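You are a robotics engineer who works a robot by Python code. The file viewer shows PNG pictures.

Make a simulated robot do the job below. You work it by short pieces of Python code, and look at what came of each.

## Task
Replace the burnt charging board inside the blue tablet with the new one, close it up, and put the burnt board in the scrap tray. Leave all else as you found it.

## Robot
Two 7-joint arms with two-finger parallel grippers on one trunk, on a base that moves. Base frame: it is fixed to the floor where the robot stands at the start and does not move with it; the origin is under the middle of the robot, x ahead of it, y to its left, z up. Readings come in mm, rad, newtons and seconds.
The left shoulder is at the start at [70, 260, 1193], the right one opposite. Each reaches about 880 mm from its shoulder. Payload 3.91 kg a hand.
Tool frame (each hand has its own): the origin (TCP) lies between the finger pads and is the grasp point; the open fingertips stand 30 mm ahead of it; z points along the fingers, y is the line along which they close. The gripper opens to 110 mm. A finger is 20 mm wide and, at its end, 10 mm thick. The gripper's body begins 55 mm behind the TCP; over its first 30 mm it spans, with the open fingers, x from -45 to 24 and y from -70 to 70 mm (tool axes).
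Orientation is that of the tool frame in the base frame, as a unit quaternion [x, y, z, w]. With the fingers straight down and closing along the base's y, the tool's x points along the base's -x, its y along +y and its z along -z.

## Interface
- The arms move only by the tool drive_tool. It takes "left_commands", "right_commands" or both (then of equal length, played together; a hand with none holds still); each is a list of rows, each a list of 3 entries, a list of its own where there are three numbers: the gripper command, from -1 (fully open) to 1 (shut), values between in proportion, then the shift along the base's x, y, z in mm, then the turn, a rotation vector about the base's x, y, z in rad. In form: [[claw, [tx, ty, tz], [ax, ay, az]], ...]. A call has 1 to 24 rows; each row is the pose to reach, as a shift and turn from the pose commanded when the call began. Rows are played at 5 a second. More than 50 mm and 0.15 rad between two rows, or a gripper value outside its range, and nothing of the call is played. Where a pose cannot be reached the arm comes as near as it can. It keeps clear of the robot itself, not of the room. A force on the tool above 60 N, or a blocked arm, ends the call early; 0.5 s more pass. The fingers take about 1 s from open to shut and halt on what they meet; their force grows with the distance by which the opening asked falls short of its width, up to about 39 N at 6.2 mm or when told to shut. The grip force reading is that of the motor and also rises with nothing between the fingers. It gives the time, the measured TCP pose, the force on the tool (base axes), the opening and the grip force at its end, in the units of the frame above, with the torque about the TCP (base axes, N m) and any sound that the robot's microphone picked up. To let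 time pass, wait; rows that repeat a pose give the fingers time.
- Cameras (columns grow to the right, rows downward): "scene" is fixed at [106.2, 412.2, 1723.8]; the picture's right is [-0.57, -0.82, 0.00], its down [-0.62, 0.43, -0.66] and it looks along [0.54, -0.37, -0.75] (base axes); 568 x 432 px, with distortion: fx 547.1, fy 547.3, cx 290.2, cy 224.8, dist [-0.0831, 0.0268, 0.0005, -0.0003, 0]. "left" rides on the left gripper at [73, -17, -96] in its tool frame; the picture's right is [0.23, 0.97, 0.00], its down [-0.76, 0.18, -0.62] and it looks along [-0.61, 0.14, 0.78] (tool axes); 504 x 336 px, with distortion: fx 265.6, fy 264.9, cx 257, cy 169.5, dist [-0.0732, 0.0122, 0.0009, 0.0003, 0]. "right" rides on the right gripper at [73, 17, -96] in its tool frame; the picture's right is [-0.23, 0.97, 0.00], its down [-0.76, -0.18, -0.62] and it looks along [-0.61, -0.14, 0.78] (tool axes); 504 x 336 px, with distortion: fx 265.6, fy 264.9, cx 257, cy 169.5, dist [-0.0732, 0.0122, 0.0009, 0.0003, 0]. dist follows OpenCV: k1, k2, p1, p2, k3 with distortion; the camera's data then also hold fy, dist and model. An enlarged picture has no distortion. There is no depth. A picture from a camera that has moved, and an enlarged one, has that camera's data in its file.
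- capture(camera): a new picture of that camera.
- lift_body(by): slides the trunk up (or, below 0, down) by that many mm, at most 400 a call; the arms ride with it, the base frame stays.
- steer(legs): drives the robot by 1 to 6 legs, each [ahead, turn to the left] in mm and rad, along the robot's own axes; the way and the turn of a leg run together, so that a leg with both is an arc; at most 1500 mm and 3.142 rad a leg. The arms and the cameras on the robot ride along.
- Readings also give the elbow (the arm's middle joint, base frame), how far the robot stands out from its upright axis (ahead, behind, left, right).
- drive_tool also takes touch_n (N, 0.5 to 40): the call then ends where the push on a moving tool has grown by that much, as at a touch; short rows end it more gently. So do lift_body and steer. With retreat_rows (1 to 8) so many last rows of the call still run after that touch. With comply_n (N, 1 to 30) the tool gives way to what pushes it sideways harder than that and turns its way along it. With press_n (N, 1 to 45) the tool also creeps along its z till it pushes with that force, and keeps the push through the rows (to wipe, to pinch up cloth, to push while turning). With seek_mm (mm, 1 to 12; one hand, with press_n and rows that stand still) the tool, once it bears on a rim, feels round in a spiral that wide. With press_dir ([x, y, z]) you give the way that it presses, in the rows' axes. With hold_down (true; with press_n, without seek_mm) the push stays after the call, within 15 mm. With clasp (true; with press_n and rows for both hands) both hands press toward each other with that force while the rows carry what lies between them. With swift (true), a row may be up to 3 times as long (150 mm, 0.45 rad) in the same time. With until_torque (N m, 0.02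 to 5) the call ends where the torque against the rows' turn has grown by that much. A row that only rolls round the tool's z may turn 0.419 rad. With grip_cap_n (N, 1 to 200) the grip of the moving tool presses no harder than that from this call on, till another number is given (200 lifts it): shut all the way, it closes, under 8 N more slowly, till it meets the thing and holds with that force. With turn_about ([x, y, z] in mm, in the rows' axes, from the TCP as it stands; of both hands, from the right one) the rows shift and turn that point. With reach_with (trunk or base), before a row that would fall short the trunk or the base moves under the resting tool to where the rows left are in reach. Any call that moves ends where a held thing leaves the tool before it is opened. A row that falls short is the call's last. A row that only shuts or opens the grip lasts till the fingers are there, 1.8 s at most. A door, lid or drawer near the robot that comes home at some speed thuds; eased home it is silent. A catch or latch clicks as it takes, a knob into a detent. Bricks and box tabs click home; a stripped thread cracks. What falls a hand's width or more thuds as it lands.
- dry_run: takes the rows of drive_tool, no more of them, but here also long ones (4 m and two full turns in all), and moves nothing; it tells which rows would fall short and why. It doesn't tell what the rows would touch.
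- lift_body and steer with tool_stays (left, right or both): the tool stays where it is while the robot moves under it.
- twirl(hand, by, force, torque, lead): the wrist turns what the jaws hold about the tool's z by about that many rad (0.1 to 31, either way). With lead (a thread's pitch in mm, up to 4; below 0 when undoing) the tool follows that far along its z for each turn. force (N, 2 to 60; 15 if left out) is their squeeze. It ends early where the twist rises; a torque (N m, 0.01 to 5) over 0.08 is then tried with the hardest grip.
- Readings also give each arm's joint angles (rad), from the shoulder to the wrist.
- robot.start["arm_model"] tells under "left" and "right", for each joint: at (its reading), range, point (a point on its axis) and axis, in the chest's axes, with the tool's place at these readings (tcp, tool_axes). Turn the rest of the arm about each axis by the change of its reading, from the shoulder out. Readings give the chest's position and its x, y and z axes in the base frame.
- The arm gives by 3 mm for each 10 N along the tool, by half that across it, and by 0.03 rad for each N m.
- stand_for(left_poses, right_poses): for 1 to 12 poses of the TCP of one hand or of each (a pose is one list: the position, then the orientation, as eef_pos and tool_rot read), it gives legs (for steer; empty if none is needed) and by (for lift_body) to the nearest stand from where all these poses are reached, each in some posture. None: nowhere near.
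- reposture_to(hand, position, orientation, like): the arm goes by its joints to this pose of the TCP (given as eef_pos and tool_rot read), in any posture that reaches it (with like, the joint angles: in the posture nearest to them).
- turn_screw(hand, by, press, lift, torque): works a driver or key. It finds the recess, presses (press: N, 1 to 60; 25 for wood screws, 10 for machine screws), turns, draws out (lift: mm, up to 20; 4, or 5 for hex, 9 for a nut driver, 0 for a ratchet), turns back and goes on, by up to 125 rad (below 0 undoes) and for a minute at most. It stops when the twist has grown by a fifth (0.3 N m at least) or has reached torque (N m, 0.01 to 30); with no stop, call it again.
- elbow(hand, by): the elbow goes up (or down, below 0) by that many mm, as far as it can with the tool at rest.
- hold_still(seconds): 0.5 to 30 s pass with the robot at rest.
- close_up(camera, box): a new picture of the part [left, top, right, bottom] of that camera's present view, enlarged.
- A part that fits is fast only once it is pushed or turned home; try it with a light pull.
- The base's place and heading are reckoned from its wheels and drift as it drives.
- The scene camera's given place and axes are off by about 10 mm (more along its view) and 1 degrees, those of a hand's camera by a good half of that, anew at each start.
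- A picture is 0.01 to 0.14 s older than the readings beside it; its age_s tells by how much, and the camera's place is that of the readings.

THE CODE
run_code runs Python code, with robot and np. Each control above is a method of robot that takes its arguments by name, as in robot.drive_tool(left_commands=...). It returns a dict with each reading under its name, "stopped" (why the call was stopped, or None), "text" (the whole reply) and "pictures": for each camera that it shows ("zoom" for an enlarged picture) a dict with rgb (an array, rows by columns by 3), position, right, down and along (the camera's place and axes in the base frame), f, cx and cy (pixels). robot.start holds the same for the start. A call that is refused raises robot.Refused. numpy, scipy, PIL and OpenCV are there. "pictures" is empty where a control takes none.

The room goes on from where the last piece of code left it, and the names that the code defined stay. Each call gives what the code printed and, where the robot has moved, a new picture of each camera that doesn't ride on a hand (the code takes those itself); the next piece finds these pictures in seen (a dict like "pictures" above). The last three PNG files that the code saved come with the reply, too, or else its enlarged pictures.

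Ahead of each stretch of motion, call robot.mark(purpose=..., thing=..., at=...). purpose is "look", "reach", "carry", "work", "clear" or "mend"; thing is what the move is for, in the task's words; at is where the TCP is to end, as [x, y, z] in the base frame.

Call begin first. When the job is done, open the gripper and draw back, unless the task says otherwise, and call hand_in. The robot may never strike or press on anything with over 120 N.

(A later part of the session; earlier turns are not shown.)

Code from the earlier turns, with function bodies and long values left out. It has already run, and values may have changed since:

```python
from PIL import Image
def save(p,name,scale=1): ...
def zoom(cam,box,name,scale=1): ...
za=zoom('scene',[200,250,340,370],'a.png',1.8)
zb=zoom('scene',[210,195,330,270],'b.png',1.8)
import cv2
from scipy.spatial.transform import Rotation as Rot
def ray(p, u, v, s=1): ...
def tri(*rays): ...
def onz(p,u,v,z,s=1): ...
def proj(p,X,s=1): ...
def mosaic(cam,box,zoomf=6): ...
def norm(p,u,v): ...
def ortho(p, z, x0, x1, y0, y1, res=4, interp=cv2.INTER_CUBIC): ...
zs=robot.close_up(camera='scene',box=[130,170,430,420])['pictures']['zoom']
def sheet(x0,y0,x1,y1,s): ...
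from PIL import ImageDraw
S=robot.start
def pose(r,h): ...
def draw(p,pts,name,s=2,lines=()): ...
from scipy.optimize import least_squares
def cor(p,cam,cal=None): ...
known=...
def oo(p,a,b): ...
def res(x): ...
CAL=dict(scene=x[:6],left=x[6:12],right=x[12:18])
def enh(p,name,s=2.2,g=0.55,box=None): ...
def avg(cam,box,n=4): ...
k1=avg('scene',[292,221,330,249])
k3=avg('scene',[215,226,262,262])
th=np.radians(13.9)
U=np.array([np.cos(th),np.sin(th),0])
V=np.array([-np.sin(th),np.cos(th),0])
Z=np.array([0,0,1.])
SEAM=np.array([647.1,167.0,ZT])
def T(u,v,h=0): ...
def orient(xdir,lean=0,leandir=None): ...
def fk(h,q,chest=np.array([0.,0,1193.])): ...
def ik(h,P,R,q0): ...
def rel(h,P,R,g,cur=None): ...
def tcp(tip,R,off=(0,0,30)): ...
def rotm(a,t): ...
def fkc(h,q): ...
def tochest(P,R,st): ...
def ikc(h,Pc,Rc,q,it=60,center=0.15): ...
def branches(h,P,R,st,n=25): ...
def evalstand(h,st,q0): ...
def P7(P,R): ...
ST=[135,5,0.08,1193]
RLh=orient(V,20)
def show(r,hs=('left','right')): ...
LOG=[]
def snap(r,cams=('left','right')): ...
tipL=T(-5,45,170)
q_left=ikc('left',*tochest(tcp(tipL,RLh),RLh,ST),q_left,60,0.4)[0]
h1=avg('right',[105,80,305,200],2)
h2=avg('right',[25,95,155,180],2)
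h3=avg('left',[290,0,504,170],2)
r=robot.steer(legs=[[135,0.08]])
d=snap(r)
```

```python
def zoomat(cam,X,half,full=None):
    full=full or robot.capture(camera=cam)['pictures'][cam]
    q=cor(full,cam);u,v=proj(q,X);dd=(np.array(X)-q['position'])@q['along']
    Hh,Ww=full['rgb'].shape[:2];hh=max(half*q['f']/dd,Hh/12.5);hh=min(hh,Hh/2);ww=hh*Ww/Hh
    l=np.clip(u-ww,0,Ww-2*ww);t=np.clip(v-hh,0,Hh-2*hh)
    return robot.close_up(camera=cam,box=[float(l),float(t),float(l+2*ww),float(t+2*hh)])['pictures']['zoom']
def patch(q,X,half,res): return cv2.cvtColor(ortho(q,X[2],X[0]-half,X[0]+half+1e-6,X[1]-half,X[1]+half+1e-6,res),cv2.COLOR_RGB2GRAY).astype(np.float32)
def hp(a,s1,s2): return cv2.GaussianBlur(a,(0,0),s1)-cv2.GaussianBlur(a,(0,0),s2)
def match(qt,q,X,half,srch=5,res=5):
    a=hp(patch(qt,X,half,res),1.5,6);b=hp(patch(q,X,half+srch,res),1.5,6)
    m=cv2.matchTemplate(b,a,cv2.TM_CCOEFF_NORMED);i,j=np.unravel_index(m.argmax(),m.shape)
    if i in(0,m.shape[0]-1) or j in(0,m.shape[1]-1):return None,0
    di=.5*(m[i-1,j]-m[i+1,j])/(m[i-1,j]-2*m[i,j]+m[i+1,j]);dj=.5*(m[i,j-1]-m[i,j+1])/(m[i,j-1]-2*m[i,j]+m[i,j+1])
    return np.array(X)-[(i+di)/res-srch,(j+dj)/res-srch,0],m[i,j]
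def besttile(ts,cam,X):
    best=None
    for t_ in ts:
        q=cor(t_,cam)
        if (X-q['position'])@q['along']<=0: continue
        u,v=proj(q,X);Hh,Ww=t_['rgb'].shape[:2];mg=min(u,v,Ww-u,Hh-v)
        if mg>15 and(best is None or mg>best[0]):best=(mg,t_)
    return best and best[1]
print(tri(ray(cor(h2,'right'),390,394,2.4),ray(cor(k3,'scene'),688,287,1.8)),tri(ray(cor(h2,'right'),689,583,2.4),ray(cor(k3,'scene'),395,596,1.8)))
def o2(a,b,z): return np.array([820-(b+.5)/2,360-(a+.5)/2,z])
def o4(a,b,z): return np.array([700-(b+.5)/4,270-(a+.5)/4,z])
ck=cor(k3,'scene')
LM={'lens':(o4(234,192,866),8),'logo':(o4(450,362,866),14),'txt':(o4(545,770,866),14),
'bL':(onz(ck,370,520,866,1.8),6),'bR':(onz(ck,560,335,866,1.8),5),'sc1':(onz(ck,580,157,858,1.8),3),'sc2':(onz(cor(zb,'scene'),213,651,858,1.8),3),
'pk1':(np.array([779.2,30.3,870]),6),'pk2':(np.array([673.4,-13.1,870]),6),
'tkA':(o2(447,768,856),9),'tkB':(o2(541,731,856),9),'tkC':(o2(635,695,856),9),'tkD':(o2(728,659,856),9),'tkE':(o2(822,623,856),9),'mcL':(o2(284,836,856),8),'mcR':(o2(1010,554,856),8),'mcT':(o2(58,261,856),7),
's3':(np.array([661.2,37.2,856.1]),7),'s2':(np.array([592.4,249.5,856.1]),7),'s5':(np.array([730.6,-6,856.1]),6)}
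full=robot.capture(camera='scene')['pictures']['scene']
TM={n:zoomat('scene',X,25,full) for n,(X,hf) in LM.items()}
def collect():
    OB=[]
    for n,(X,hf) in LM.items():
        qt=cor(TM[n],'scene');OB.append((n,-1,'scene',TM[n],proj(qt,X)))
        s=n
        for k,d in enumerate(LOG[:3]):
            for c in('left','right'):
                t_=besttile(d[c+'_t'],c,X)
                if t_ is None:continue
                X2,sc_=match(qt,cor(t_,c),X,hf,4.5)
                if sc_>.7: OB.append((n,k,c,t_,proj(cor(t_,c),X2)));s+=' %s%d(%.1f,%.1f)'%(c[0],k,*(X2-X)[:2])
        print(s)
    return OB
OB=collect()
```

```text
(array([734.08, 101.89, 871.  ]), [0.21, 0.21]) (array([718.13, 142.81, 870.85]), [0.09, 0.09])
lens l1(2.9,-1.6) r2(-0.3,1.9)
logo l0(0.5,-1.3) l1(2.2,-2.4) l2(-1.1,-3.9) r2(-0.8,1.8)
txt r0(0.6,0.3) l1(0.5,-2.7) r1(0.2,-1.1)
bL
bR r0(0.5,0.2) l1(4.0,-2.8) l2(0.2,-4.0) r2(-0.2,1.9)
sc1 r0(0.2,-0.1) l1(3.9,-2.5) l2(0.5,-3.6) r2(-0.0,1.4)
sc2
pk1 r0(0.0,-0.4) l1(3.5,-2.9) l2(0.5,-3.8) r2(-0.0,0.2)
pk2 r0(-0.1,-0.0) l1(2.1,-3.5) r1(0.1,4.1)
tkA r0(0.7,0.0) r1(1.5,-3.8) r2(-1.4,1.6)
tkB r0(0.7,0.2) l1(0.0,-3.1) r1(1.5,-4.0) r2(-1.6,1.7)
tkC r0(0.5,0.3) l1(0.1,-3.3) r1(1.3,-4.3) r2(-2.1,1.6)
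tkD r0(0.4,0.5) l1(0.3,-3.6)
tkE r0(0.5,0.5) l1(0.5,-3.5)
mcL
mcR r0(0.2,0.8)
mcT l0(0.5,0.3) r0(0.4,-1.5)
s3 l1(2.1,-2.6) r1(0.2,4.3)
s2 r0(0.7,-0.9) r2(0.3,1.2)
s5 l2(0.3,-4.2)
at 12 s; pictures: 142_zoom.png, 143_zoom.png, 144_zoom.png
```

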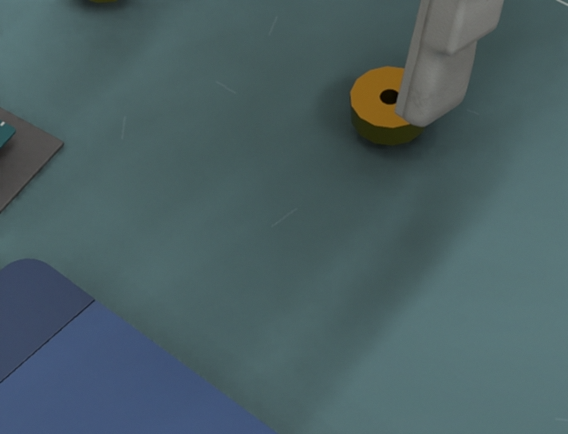

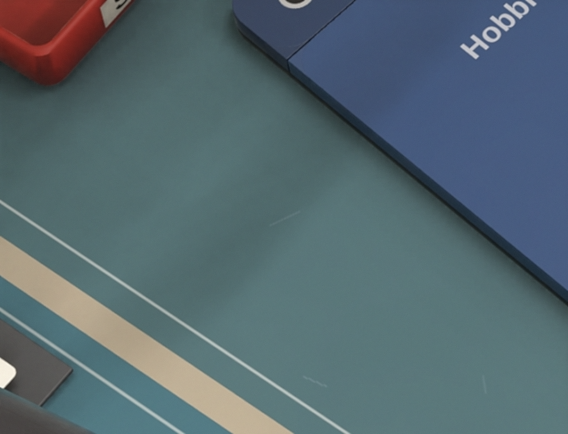

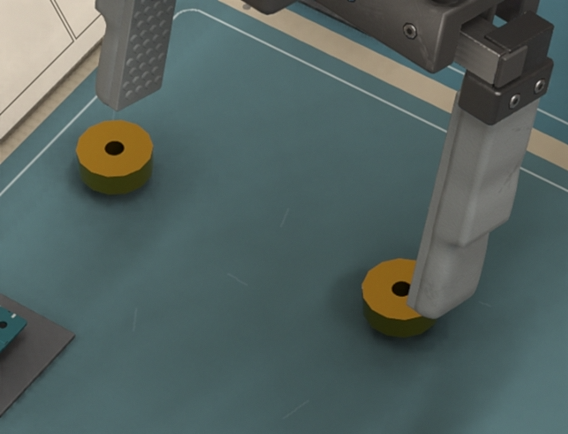

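```python
TM['bL']=k3;TM['bR']=k3;TM['sc2']=zb;TM['pk2']=k1;TM['mcL']=zs
LM['bL']=(onz(ck,370,520,869,1.8),6);LM['bR']=(onz(ck,560,335,869,1.8),5)
PC={}  # per-picture pose corrections
BO=np.zeros(3)
def moved(q,dp,dr,c0):
    q=dict(q);Rm=rotv(dr);q['position']=c0+Rm@(q['position']-c0)+dp
    for k in('right','down','along'):q[k]=Rm@q[k]
    return q
def rotv(v): return cv2.Rodrigues(np.array(v,float))[0]
def camfor(p,c,k,cal=None,bo=None,pc=None):
    q=cor(p,c,cal)
    if c=='scene':return q
    bo=BO if bo is None else bo;pc=PC if pc is None else pc
    if (k,c) in pc:q=moved(q,pc[k,c][:3],pc[k,c][3:],q['position'])
    if k<2:q=moved(q,[bo[0],bo[1],0],[0,0,bo[2]],np.array([137.,0,0]))
    return q
def collect(srch,skip=()):
    OB=[]
    for n,(X,hf) in LM.items():
        if n[:2] in skip: continue
        qt=cor(TM[n],'scene');OB.append((n,-1,'scene',TM[n],proj(qt,X)))
        for k,d in enumerate(LOG):
            for c in('left','right'):
                if c+'_t' not in d or (k>2 and n in MOVED):continue
                t_=besttile(d[c+'_t'],c,X)
                if t_ is None:continue
                q=camfor(t_,c,k);X2,sc_=match(qt,q,X,hf,srch)
                if sc_>.7: OB.append((n,k,c,t_,proj(q,X2)))
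    return OB
MOVED=set()
ZG=dict(lens='top',logo='top',txt='top',bL='b',bR='b',sc1='sc',sc2='sc',pk1='pk',pk2='pk')
def ba(OB):
    global CAL,BO,PC
    ns=sorted({o[0] for o in OB});ks=sorted({(o[1],o[2]) for o in OB if o[1]>=0});gs=sorted({ZG.get(n,'mat') for n in ns})
    x0=np.r_[CAL['scene'],CAL['left'],CAL['right'],BO,np.ravel([PC.get(k,np.zeros(6)) for k in ks]),np.ravel([LM[n][0][:2] for n in ns]),[np.mean([LM[n][0][2] for n in ns if ZG.get(n,'mat')==g]) for g in gs]]
    def un(x):
        i=21+6*len(ks);zg=dict(zip(gs,x[i+2*len(ns):]))
        return dict(scene=x[:6],left=x[6:12],right=x[12:18]),x[18:21],dict(zip(ks,x[21:i].reshape(-1,6))),{n:np.r_[xy,zg[ZG.get(n,'mat')]] for n,xy in zip(ns,x[i:i+2*len(ns)].reshape(-1,2))},zg
    def rs(x):
        cal,bo,pc,X,zg=un(x);r=[];cache={}
        for n,k,c,p,uv in OB:
            if id(p) not in cache:cache[id(p)]=camfor(p,c,k,cal,bo,pc)
            q=cache[id(p)];r+=list((proj(q,X[n])-uv)/p['f']*np.linalg.norm(X[n]-q['position'])/.15)
        for p,c,s,u,v,Xk in known:
            q=cor(p,c,cal);d=np.linalg.norm(Xk-q['position']); r+=list((proj(q,Xk,s)-[u,v])/s/p['f']*d/(3 if c=='scene' else 1.))
        r+=list(x[:3]/10)+list(x[3:6]/.017)+list(x[6:9]/5)+list(x[9:12]/.01)+list(x[12:15]/5)+list(x[15:18]/.01)+list(bo/[2,2,.004])
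        for k in ks:r+=list(pc[k]/([.5]*3+[.0015]*3))
        return np.array(r)
    s=least_squares(rs,x0,x_scale='jac',loss='soft_l1',f_scale=2,max_nfev=25)
    CAL,BO,PC,X,zg=un(s.x)
    for n in X:LM[n]=(X[n],LM[n][1])
    print(len(OB),'rms',np.sqrt(np.mean(s.fun[:2*len(OB)]**2)),'max',np.abs(s.fun[:2*len(OB)]).max(),zg,BO*[1,1,1000])
    return s
s=ba(collect(7,('tk',)));s=ba(collect(3));s=ba(collect(2))
print({k:(v[:3],np.degrees(v[3:])) for k,v in CAL.items()});print({k:v*[1,1,1,1e3,1e3,1e3] for k,v in PC.items()})
print({n:v[0] for n,v in LM.items()})
save(LOG[2]['right_t'][1],'a.png',2)
```

```text
63 rms 0.32690803740805086 max 0.9227402523347319 {'b': np.float64(871.1046882747984), 'mat': np.float64(860.2428077202587), 'pk': np.float64(874.0233092363582), 'sc': np.float64(862.8350175873258), 'top': np.float64(870.6667515473616)} [ 0.07 -1.27 -0.84]
78 rms 1.1259490471892362 max 6.80457608478699 {'b': np.float64(869.9496354040044), 'mat': np.float64(859.1689818396324), 'pk': np.float64(872.8452175706367), 'sc': np.float64(861.6507141158739), 'top': np.float64(869.8801053936958)} [-0.25 -1.14 -0.5 ]
86 rms 0.32761439778544116 max 1.0584559911301363 {'b': np.float64(871.2130340248676), 'mat': np.float64(860.3574376975967), 'pk': np.float64(874.0918116138193), 'sc': np.float64(862.9514454522102), 'top': np.float64(870.7343551572266)} [ 0.15 -1.48 -0.49]
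{'scene': (array([ 4.19,  1.09, -2.32]), array([-0.27, -0.86,  0.19])), 'left': (array([ 4.07,  5.67, -8.28]), array([ 0.01, -0.08, -0.41])), 'right': (array([-3.91,  0.53,  2.32]), array([-0.05, -0.01, -0.02]))}
{(0, 'left'): array([ 0.2 , -0.23,  0.14, -0.73, -0.91, -0.3 ]), (0, 'right'): array([-0.04,  0.08,  0.15,  1.17,  0.31, -0.98]), (1, 'left'): array([-0.78,  0.68, -0.64,  0.13,  0.75,  0.92]), (1, 'right'): array([ 0.53, -0.59, -0.61, -0.18, -1.25, -0.52]), (2, 'left'): array([ 0.36, -0.05,  0.15,  1.48, -0.35, -0.85]), (2, 'right'): array([-0.41,  0.53,  0.6 ,  0.74, -0.08,  1.22])}
{'lens': array([650.25, 210.29, 870.73]), 'logo': array([608.16, 156.52, 870.73]), 'txt': array([506.4 , 132.87, 870.73]), 'bL': array([728.15, 138.28, 871.21]), 'bR': array([737.07, 112.64, 871.21]), 'sc1': array([760.68,  97.41, 862.95]), 'sc2': array([702.38, 147.56, 862.95]), 'pk1': array([777.27,  30.14, 874.09]), 'pk2': array([671.97, -12.44, 874.09]), 'tkA': array([434.29, 137.23, 860.36]), 'tkB': array([452.6 ,  90.62, 860.36]), 'tkC': array([470.37,  43.8 , 860.36]), 'tkD': array([488.26,  -2.27, 860.36]), 'tkE': array([506.38, -49.03, 860.36]), 'mcL': array([401.15, 216.15, 860.36]), 'mcR': array([ 541.71, -143.68,  860.36]), 'mcT': array([687.93, 329.05, 860.36]), 's3': array([659.66,  37.2 , 860.36]), 's2': array([591.63, 248.01, 860.36]), 's5': array([728.97,  -5.78, 860.36])}
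at 12 s; pictures: a.png
```

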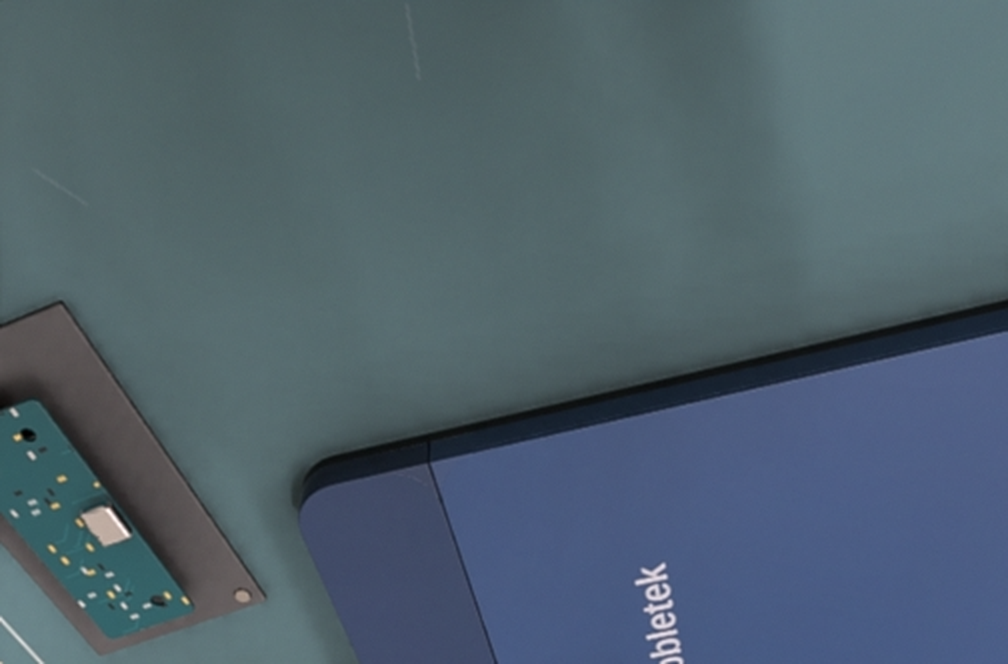

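```python
ZT=860.4
a=onz(cor(za,'scene'),469,104,870.7,1.8);b=onz(cor(za,'scene'),180,358,870.7,1.8);print(a,b,np.linalg.norm(a-b))
def setframe(c,t_):
    global SEAM,U,V,th
    th=t_;U=np.array([np.cos(th),np.sin(th),0]); V=np.array([-np.sin(th),np.cos(th),0]);SEAM=np.array([c[0],c[1],ZT])
setframe((a+b)/2,np.arctan2((a-b)[0],(b-a)[1]));print(SEAM,np.degrees(th))
def uvh(X): X=np.array(X)-SEAM;return np.array([X@U,X@V,X[2]])
def orthoT(q,h,u0,u1,v0,v1,res=4):
    us=u1-(np.arange(int(round((u1-u0)*res)))+.5)/res; vs=v1-(np.arange(int(round((v1-v0)*res)))+.5)/res
    Vv,Uu=np.meshgrid(vs,us)
    P=SEAM+Uu[...,None]*U+Vv[...,None]*V+h*Z-q['position']
    cz=P@q['along'];x=P@q['right']/cz;y=P@q['down']/cz
    if 'dist' in q:
        k1_,k2_,p1_,p2_,_=q['dist'];r2=x*x+y*y;f=1+k1_*r2+k2_*r2*r2
        x,y=x*f+2*p1_*x*y+p2_*(r2+2*x*x),y*f+p1_*(r2+2*y*y)+2*p2_*x*y
    u=q['f']*x+q['cx'];v=q.get('fy',q['f'])*y+q['cy'];u[cz<=0]=-1e4
    return cv2.remap(q['rgb'].astype(np.uint8),u.astype(np.float32),v.astype(np.float32),cv2.INTER_CUBIC)
def gridT(q,h,u0,u1,v0,v1,res,name,step=10,g=0.75):
    a=(orthoT(q,h,u0,u1,v0,v1,res)/255.)**g*255
    im=Image.fromarray(a.astype(np.uint8));d=ImageDraw.Draw(im,'RGBA')
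    for u in np.arange(np.ceil(u0/step)*step,u1,step):
        y=(u1-u)*res-.5;d.line([0,y,im.width,y],fill=(255,255,0,70));d.text((1,y),'%g'%u,fill=(255,255,0))
    for v in np.arange(np.ceil(v0/step)*step,v1,step):
        x=(v1-v)*res-.5;d.line([x,0,x,im.height],fill=(255,255,0,70));d.text((x+1,1),'%g'%v,fill=(255,255,0))
    im.save(name)
gridT(cor(za,'scene'),10.3,-185,40,-75,75,5,'a.png')
```

```text
[659.62 108.23 870.7 ] [630.88 223.56 870.7 ] 118.85466485725297
[645.25 165.9  860.4 ] 13.989817538955874
at 12 s; pictures: a.png
```

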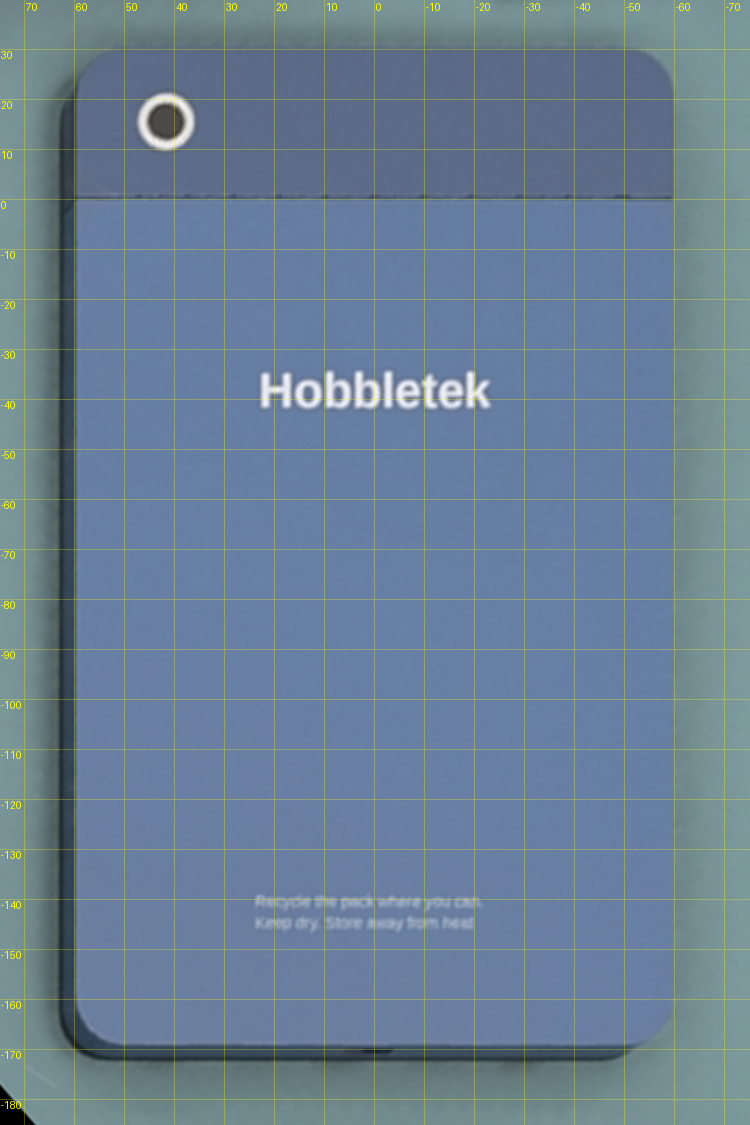

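```python
CMD={h:pose(r,h) for h in('left','right')};GR={'left':-1.,'right':-1.}
def gw(w): return 1-2*w/110.
from scipy.interpolate import PchipInterpolator
def path(h,wps,n,ease=True):
    # wps: list of (tip,R,g[,time]); smooth path of the fingertip centre
    P0,R0=CMD[h];tips=[P0+R0.apply([0,0,30])]+[np.array(w[0],float) for w in wps]
    rv=[np.zeros(3)]+[(w[1]*R0.inv()).as_rotvec() for w in wps];gs=[GR[h]]+[w[2] for w in wps]
    if len(wps[0])>3: s=np.array([0]+[w[3] for w in wps],float)
    else: s=np.r_[0,np.cumsum([max(np.linalg.norm(tips[i+1]-tips[i]),300*np.linalg.norm(rv[i+1]-rv[i]),1) for i in range(len(wps))])]
    s=s/s[-1];t=np.arange(1,n+1)/n
    if ease:t=0.35*t+0.65*(1-np.cos(np.pi*t))/2
    D=PchipInterpolator(s,np.c_[np.array([uvh(a) for a in tips]),rv,gs])(t);out=[]
    for row in D:
        R=Rot.from_rotvec(row[3:6])*R0;out.append((tcp(T(*row[:3]),R),R,float(np.clip(row[6],-1,1))))
    return out
def play(left=None,right=None,dry=False,quiet=False,**kw):
    global LAST
    args={}
    for h,L in(('left',left),('right',right)):
        if L: args[h+'_commands']=[rel(h,P,R,g) for P,R,g in L]
    if dry: t_=robot.dry_run(**args)['text'];print(t_);return t_
    r=robot.drive_tool(**args,**kw)
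    for h,L in(('left',left),('right',right)):
        if L:
            GR[h]=L[-1][2]
            CMD[h]=(L[-1][0],L[-1][1])
            if r['stopped'] or 'press_n' in kw:
                P,R=pose(r,h);F=R.inv().apply(r[h+'_ft_force']);CMD[h]=(P-R.apply(F*[.15,.15,.3]),L[-1][1])
    LAST=r
    if not quiet:
        show(r)
        for h in('left','right'):print('  cmd',h,uvh(tipc(h)),'rot err',np.degrees((pose(r,h)[1]*CMD[h][1].inv()).as_rotvec()))
    return r
def tipc(h): return CMD[h][0]+CMD[h][1].apply([0,0,30])
RLh=orient(V,20);RRp=orient(-V,12)
L=path('left',[(T(14,0,19),RLh,1)],9);Rr=path('right',[(T(-16,-76,9),RRp,1)],9)
play(L,Rr,dry=True)
robot.mark(purpose='reach',thing='blue tablet',at=[float(a) for a in L[-1][0]])
r=play(L,Rr)
d=snap(r);save(d['left'],'a.png',2);save(d['right'],'b.png',2)
```

```text
every row is in reach
t 14.6 stopped: None
  left [658.1 180.4 905.7] tip uvh [15.85  0.67 17.12] F uvz [-0.41 -0.41  0.4 ] M [-0.01, -0.01, 0.01] w 0.1 30.1 q [ 1.75  0.5  -2.03  1.8  -0.83  0.12  1.48]
  right [652.2  84.1 896.7] tip uvh [-12.99 -74.81   6.96] F uvz [ 0.17 -0.15  0.1 ] M [0.02, 0.04, 0.03] w 0.0 30.4 q [ 1.74 -0.02 -2.    1.48 -0.94  0.25  1.39]
   left joints allow a turn about the tool's z of : [4.538, -1.571]
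   right joints allow a turn about the tool's z of : [1.745, -4.712]
  cmd left [14. -0. 19.] rot err [-0.13  0.22 -0.01]
  cmd right [-16. -76.   9.] rot err [ 0.03 -0.08  0.05]
at 15 s; pictures: scene, a.png, b.png
```

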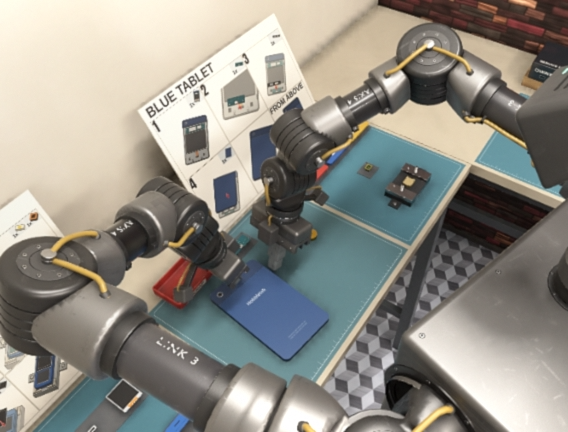

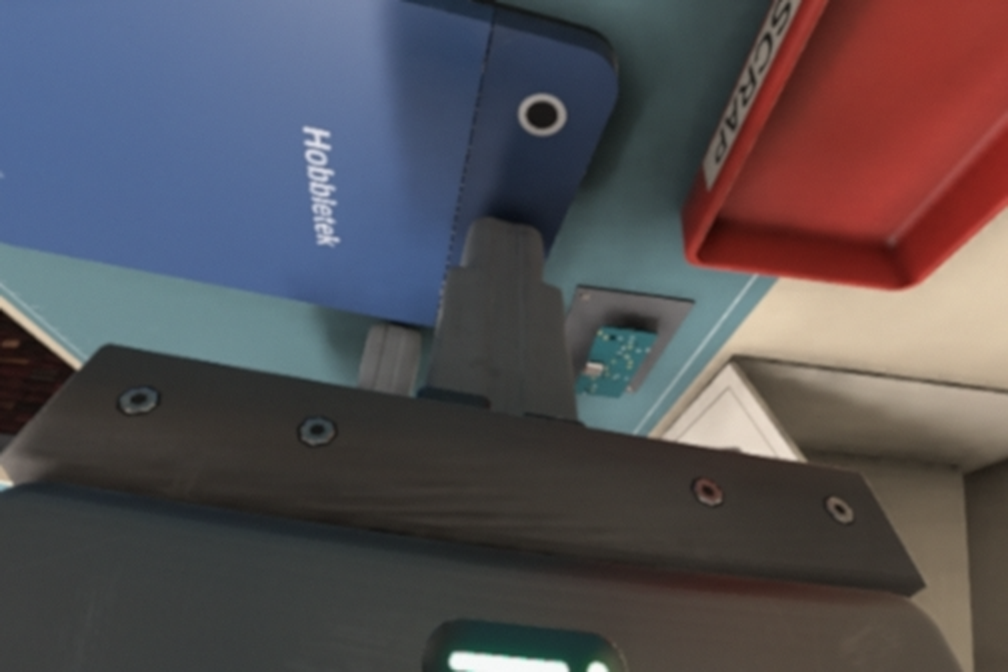

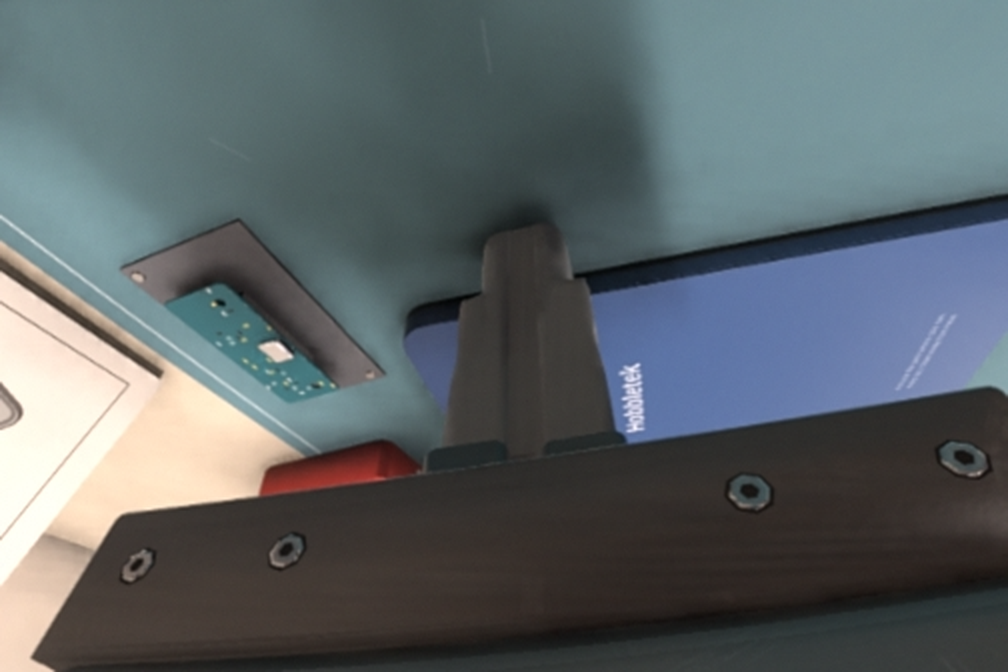

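```python
CMD={'left':(pose(r,'left')[0],RLh),'right':(pose(r,'right')[0],RRp)}
def line(h,d,n,g=None):
    P0,R0=CMD[h];return [(P0+np.array(d)*(i+1)/n,R0,GR[h] if g is None else g) for i in range(n)]
robot.mark(purpose='work',thing='blue tablet',at=[float(a) for a in CMD['left'][0]-3.5*Z])
r=play(left=line('left',-7*Z,5),touch_n=3)
r=play(left=line('left',0*Z,4),press_n=35,press_dir=[0,0,-1],hold_down=True)
print(r['text'][-400:])
```

```text
t 16.1 stopped: stopped in row 5 (left hand): the force on the tool changed by as much as was asked; the commanded pose now lies on the row's line, as far along as the tool got
  left [658.3 180.8 902.1] tip uvh [16.14  1.01 13.52] F uvz [0.63 0.05 1.3 ] M [-0.01, 0.0, 0.02] w 0.1 30.5 q [ 1.74  0.5  -2.03  1.79 -0.83  0.11  1.47]
  right [651.9  84.1 896.7] tip uvh [-13.28 -74.74   6.96] F uvz [-0.24 -0.56 -0.6 ] M [-0.01, 0.03, -0.02] w 0.0 30.2 q [ 1.74 -0.02 -2.    1.48 -0.94  0.25  1.39]
   left joints allow a turn about the tool's z of : [4.538, -1.571]
   stopped in row 5 (left hand) : the force on the tool changed by as much as was asked; the commanded pose now lies on the row's line, as far along as the tool got
  cmd left [16.17  0.97 13.14] rot err [-0.13  0.22 -0.01]
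  cmd right [-13.03 -74.81   6.96] rot err [ 0.03 -0.08  0.05]
t 17.1 stopped: None
  left [658.  180.8 901.7] tip uvh [16.17  0.96 13.17] F uvz [-2.16  4.56 34.3 ] M [0.08, 0.05, 0.0] w 0.1 30.0 q [ 1.74  0.5  -2.02  1.79 -0.82  0.1   1.46]
  right [648.5  84.4 898.3] tip uvh [-16.47 -73.58   8.57] F uvz [-0.05  0.22 -0.2 ] M [0.0, 0.0, -0.01] w 0.0 30.0 q [ 1.74 -0.02 -2.    1.48 -0.94  0.25  1.39]
   left_mean force : [-2.27, 3.01, 21.72]
   left_still pressing with : 35
   right_mean force : [0.1, -0.01, 0.28]
   left joints allow a turn about the tool's z of : [4.538, -1.571]
  cmd left [16.33 -1.33  3.22] rot err [-0.23 -0.45  0.03]
  cmd right [-13.03 -74.81   6.96] rot err [ 0.13 -0.16  0.13]
0.019, -2.004, 1.478, -0.937, 0.246, 1.388]
right_elbow: [599.8, -180.3, 1243.3]
left joints allow a turn about the tool's z of: [4.538, -1.571]
trunk travel left (down, up): [-704.0, 236.0]
robot x, y, heading: [137.2, 3.3, 0.087]
stands out: [588.0, 284.0, 493.0, 325.0]
chest position: [134.6, 3.8, 1193.8]
chest axes: [[0.9967, 0.0813, 0.0033], [-0.0813, 0.9967, 0.0001], [-0.0033, -0.0003, 1.0]]
at 17 s; pictures: scene
```

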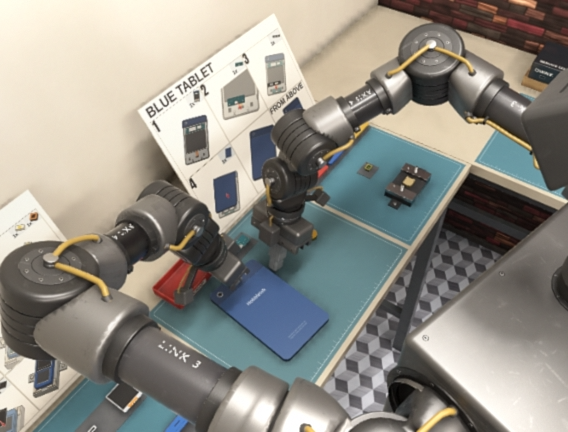

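```python
CMD['right']=(pose(r,'right')[0],RRp)
Rr=path('right',[(T(-16,-71.5,4.0),RRp,1,.5),(T(-16,-66.5,4.0),RRp,1,1)],6)
robot.mark(purpose='work',thing='back cover of the blue tablet',at=[float(a) for a in Rr[-1][0]+4*Z])
r=play(right=Rr)
p=avg('right',[170,70,410,200],1);enh(p,'a.png',2,0.6)
p=avg('left',[150,130,270,210],1);enh(p,'b.png',2,0.6)
```

```text
t 18.4 stopped: None
  left [658.  180.7 901.7] tip uvh [16.18  0.9  13.15] F uvz [-2.07  5.36 33.5 ] M [0.16, 0.09, -0.01] w 0.1 30.0 q [ 1.74  0.5  -2.02  1.79 -0.82  0.1   1.46]
  right [649.   89.1 893.4] tip uvh [-14.89 -69.18   3.66] F uvz [-0.68 -3.54  0.2 ] M [-0.07, -0.04, 0.0] w 0.0 30.6 q [ 1.72 -0.04 -2.    1.46 -0.94  0.24  1.39]
   left_still pressing with : 35
   right joints allow a turn about the tool's z of : [1.745, -4.712]
  cmd left [16.33 -1.33  3.22] rot err [-0.12 -0.53 -0.04]
  cmd right [-16.  -66.5   4. ] rot err [ 0.03 -0.08  0.05]
at 18 s; pictures: scene, a.png, b.png
```

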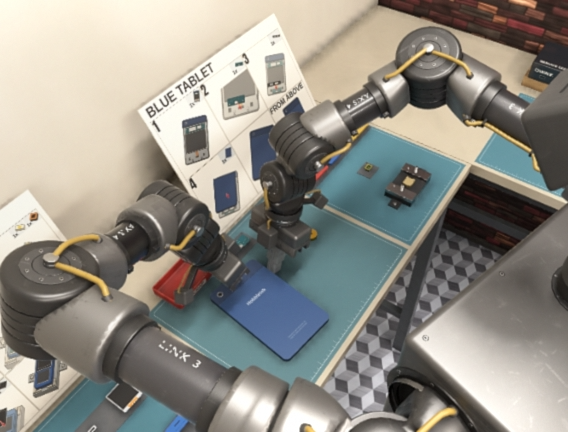

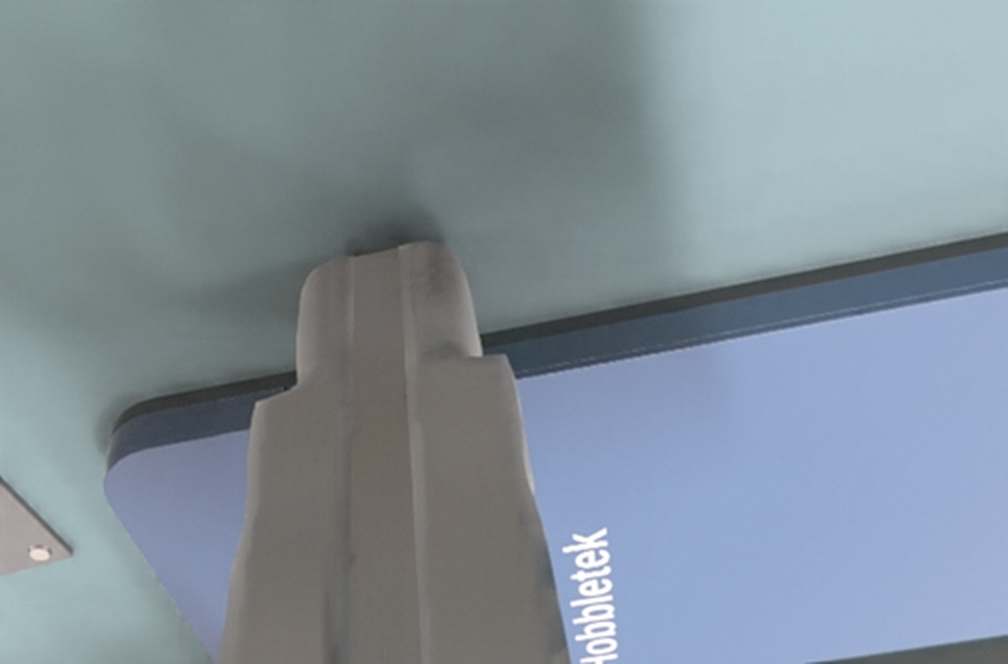

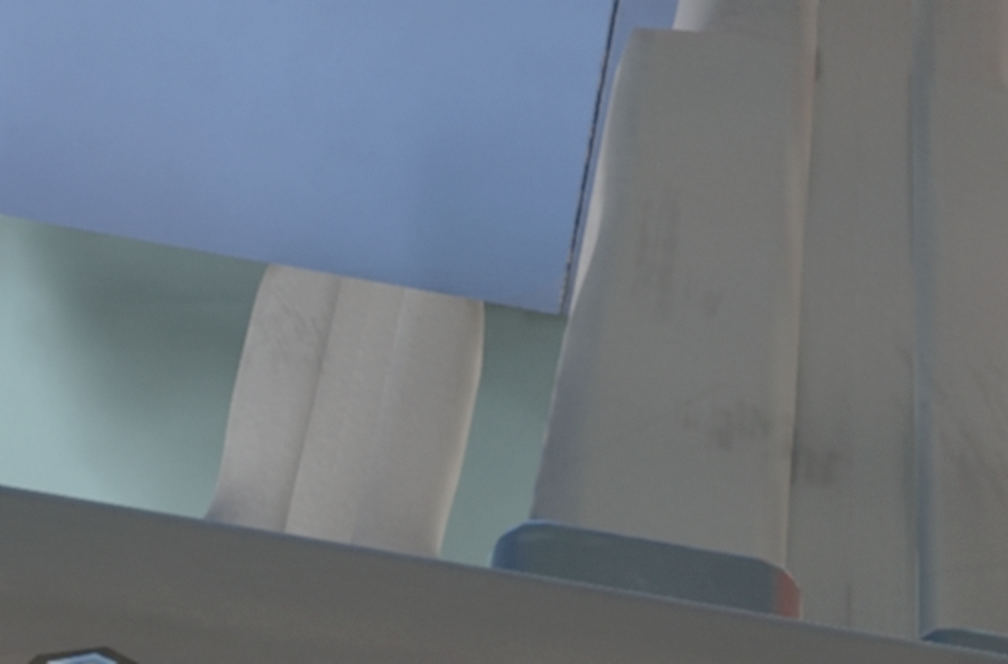

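```python
def steps(h,ds,g=None):
    P0,R0=CMD[h];return [(P0+d[0]*U+d[1]*V+d[2]*Z,R0,GR[h] if g is None else g) for d in ds]
r=play(right=steps('right',[(0,1.5,0),(0,2.8,.3),(0,2.8,1.5),(0,2.8,3)]))
p=avg('right',[170,70,410,200],1);enh(p,'a.png',2,0.6)
p=avg('left',[0,0,330,220],1);enh(p,'b.png',2,0.6)
```

```text
t 19.4 stopped: None
  left [658.1 180.6 901.7] tip uvh [16.25  0.78 13.15] F uvz [-0.76  5.24 33.1 ] M [0.13, 0.1, -0.02] w 0.1 30.6 q [ 1.74  0.5  -2.02  1.79 -0.82  0.1   1.46]
  right [648.7  90.2 897.3] tip uvh [-14.85 -68.3    7.5 ] F uvz [ 1.19 -7.61  0.4 ] M [-0.18, -0.09, 0.02] w 0.0 30.3 q [ 1.73 -0.04 -2.    1.46 -0.95  0.25  1.39]
   left_still pressing with : 35
   right joints allow a turn about the tool's z of : [1.745, -4.712]
   heard : pop
  cmd left [16.33 -1.33  3.22] rot err [-0.12 -0.53 -0.04]
  cmd right [-16.  -63.7   7. ] rot err [-0.44 -0.29 -0.05]
at 19 s; pictures: scene, a.png, b.png
```

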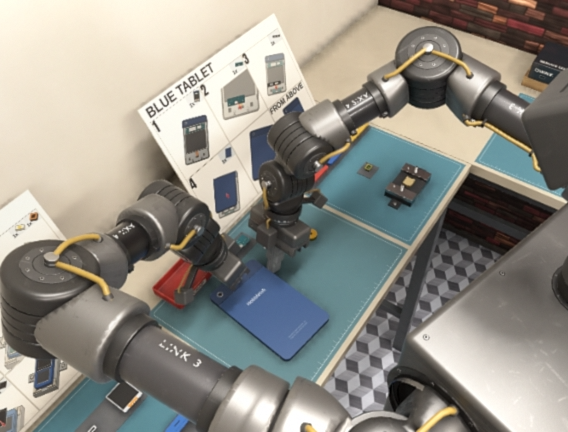

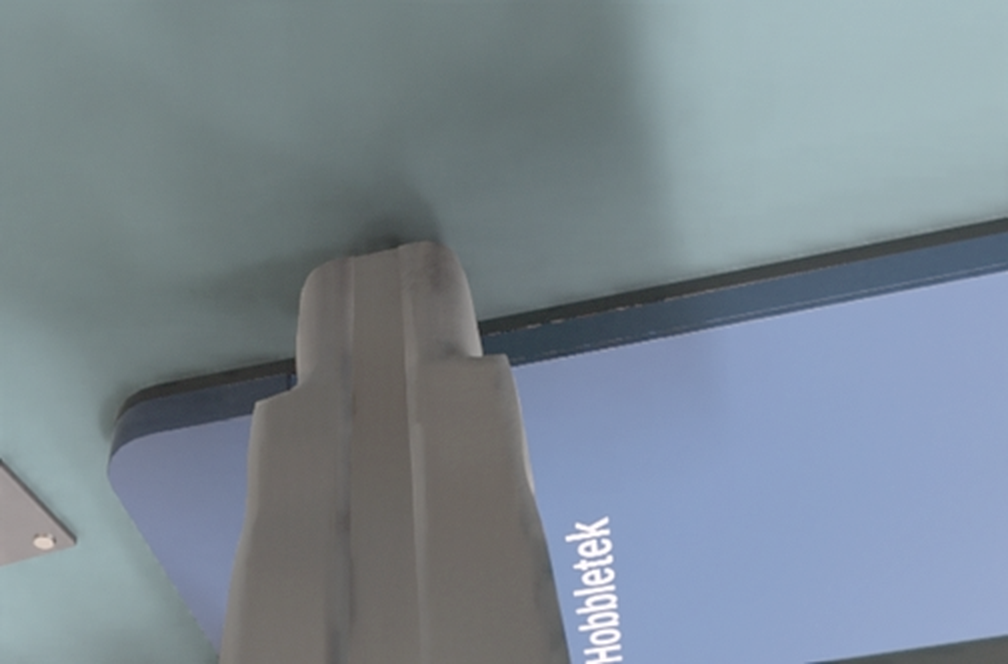

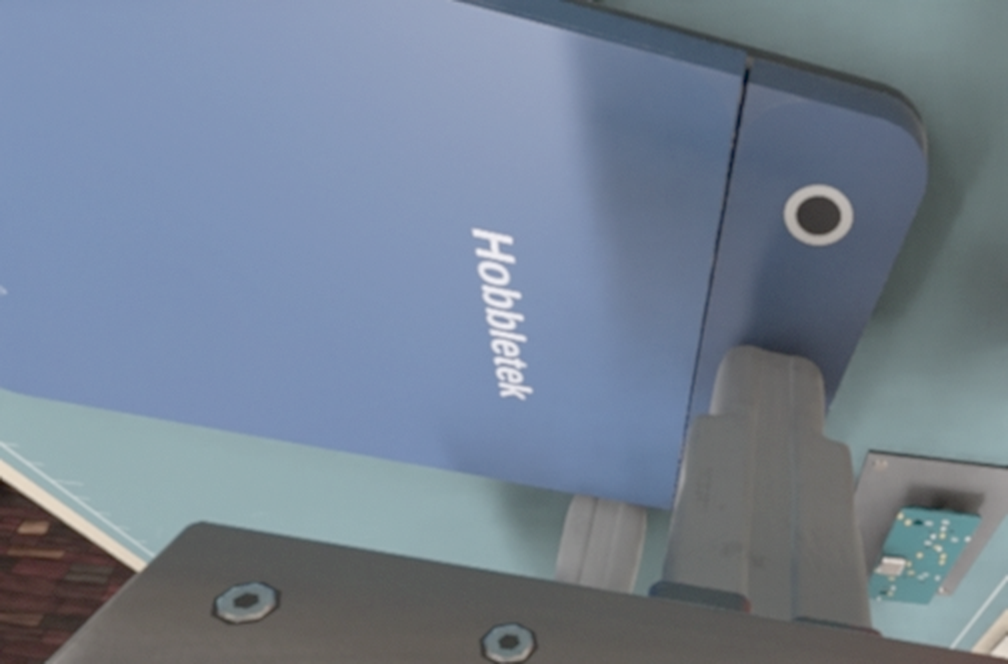

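```python
RLc=orient(V,10);RRc=orient(-V,10)
L=path('left',[(T(14,4,22),RLh,1,.2),(T(-45,58,27),orient(V,14),gw(40),.65),(T(-87,78,13),RLc,gw(70),1)],10)
Rr=path('right',[(T(-18,-74,10),RRp,1,.2),(T(-55,-78,14),RRp,gw(40),.65),(T(-88,-76,13),RRc,gw(70),1)],10)
robot.mark(purpose='reach',thing='back cover of the blue tablet',at=[float(a) for a in tcp(T(-87,70,4.3),RLc)])
r=play(L,Rr)
d=snap(r);save(d['left'],'a.png',2);save(d['right'],'b.png',2)
```

```text
t 21.7 stopped: None
  left [540.5 226.5 898.4] tip uvh [-87.09  78.74   8.49] F uvz [ 0.8 -0.1 -0.5] M [-0.04, -0.01, -0.02] w 69.6 0.1 q [ 1.8   0.59 -2.07  2.23 -0.98 -0.09  1.73]
  right [582.6  64.5 901.5] tip uvh [-85.33 -77.88  11.58] F uvz [ 0.02  0.1  -0.4 ] M [0.02, 0.0, -0.03] w 69.7 0.0 q [ 1.76  0.03 -1.96  1.78 -0.98  0.1   1.6 ]
   left joints allow a turn about the tool's z of : [4.712, -1.222]
   right joints allow a turn about the tool's z of : [1.396, -4.887]
   heard : snap
  cmd left [-87.  78.  13.] rot err [-0.4   0.13  0.18]
  cmd right [-88. -76.  13.] rot err [0.29 0.11 0.04]
at 22 s; pictures: scene, a.png, b.png
```

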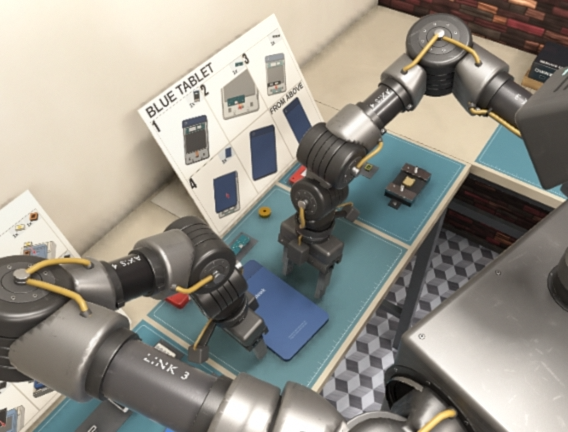

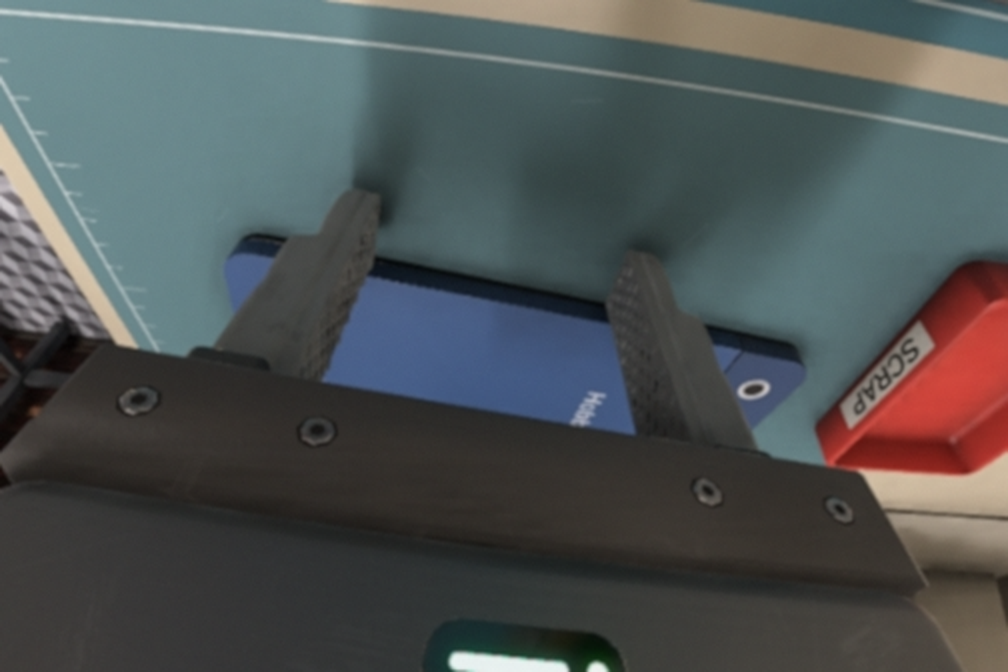

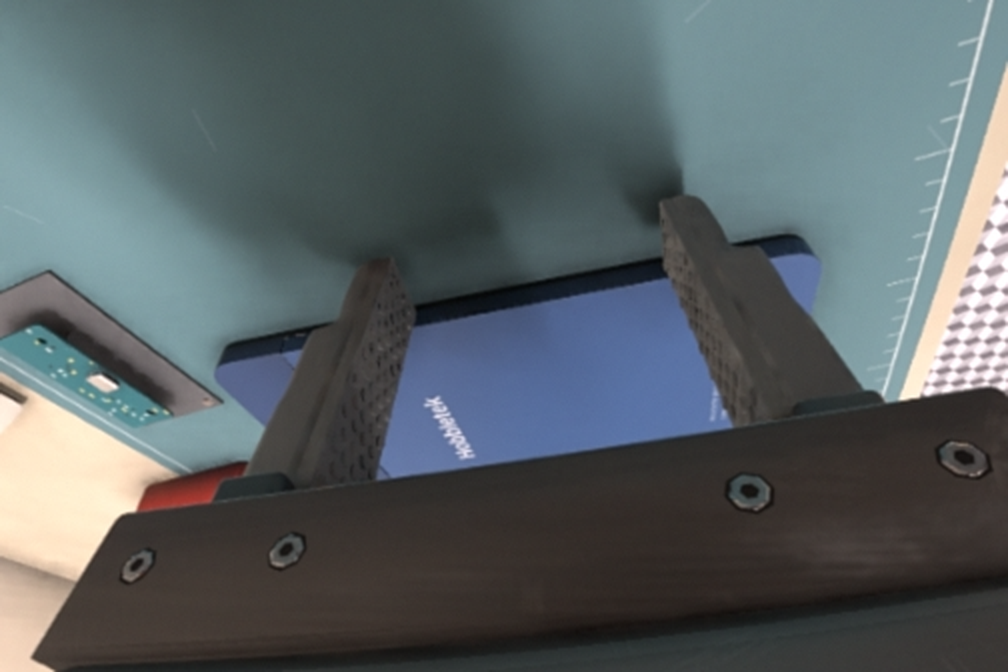

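```python
p=avg('right',[100,150,190,210],1);enh(p,'a.png',2,0.5)
p=avg('left',[325,150,415,210],1);enh(p,'b.png',2,0.5)
p=avg('scene',[230,250,340,370],1);gridT(cor(p,'scene'),10.3,-185,40,-75,75,5,'c.png')
print(r['text'])
```

```text
t: 21.7
left_eef_pos: [540.5, 226.5, 898.4]
left_tool_rot: [0.612, 0.786, -0.057, 0.07]
left_ft_force: [0.8, 0.1, -0.5]
left_ft_torque: [-0.04, -0.01, -0.02]
left_width: 69.6
left_grasp_force: 0.1
left_joint angles: [1.805, 0.592, -2.073, 2.227, -0.983, -0.091, 1.726]
left_elbow: [495.5, 484.8, 1254.5]
right_eef_pos: [582.6, 64.5, 901.5]
right_tool_rot: [0.785, -0.613, -0.071, -0.055]
right_ft_force: [0.0, 0.1, -0.4]
right_ft_torque: [0.02, 0.0, -0.03]
right_width: 69.7
right_grasp_force: 0.0
right_joint angles: [1.763, 0.026, -1.958, 1.785, -0.977, 0.105, 1.6]
right_elbow: [603.4, -198.5, 1257.6]
left joints allow a turn about the tool's z of: [4.712, -1.222]
right joints allow a turn about the tool's z of: [1.396, -4.887]
trunk travel left (down, up): [-704.0, 236.0]
robot x, y, heading: [137.3, 3.3, 0.085]
stands out: [510.0, 284.0, 526.0, 327.0]
chest position: [138.8, 4.3, 1192.5]
chest axes: [[0.9967, 0.081, -0.0001], [-0.081, 0.9967, -0.0001], [0.0001, 0.0001, 1.0]]
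heard: snap
at 22 s; pictures: a.png, b.png, c.png
```

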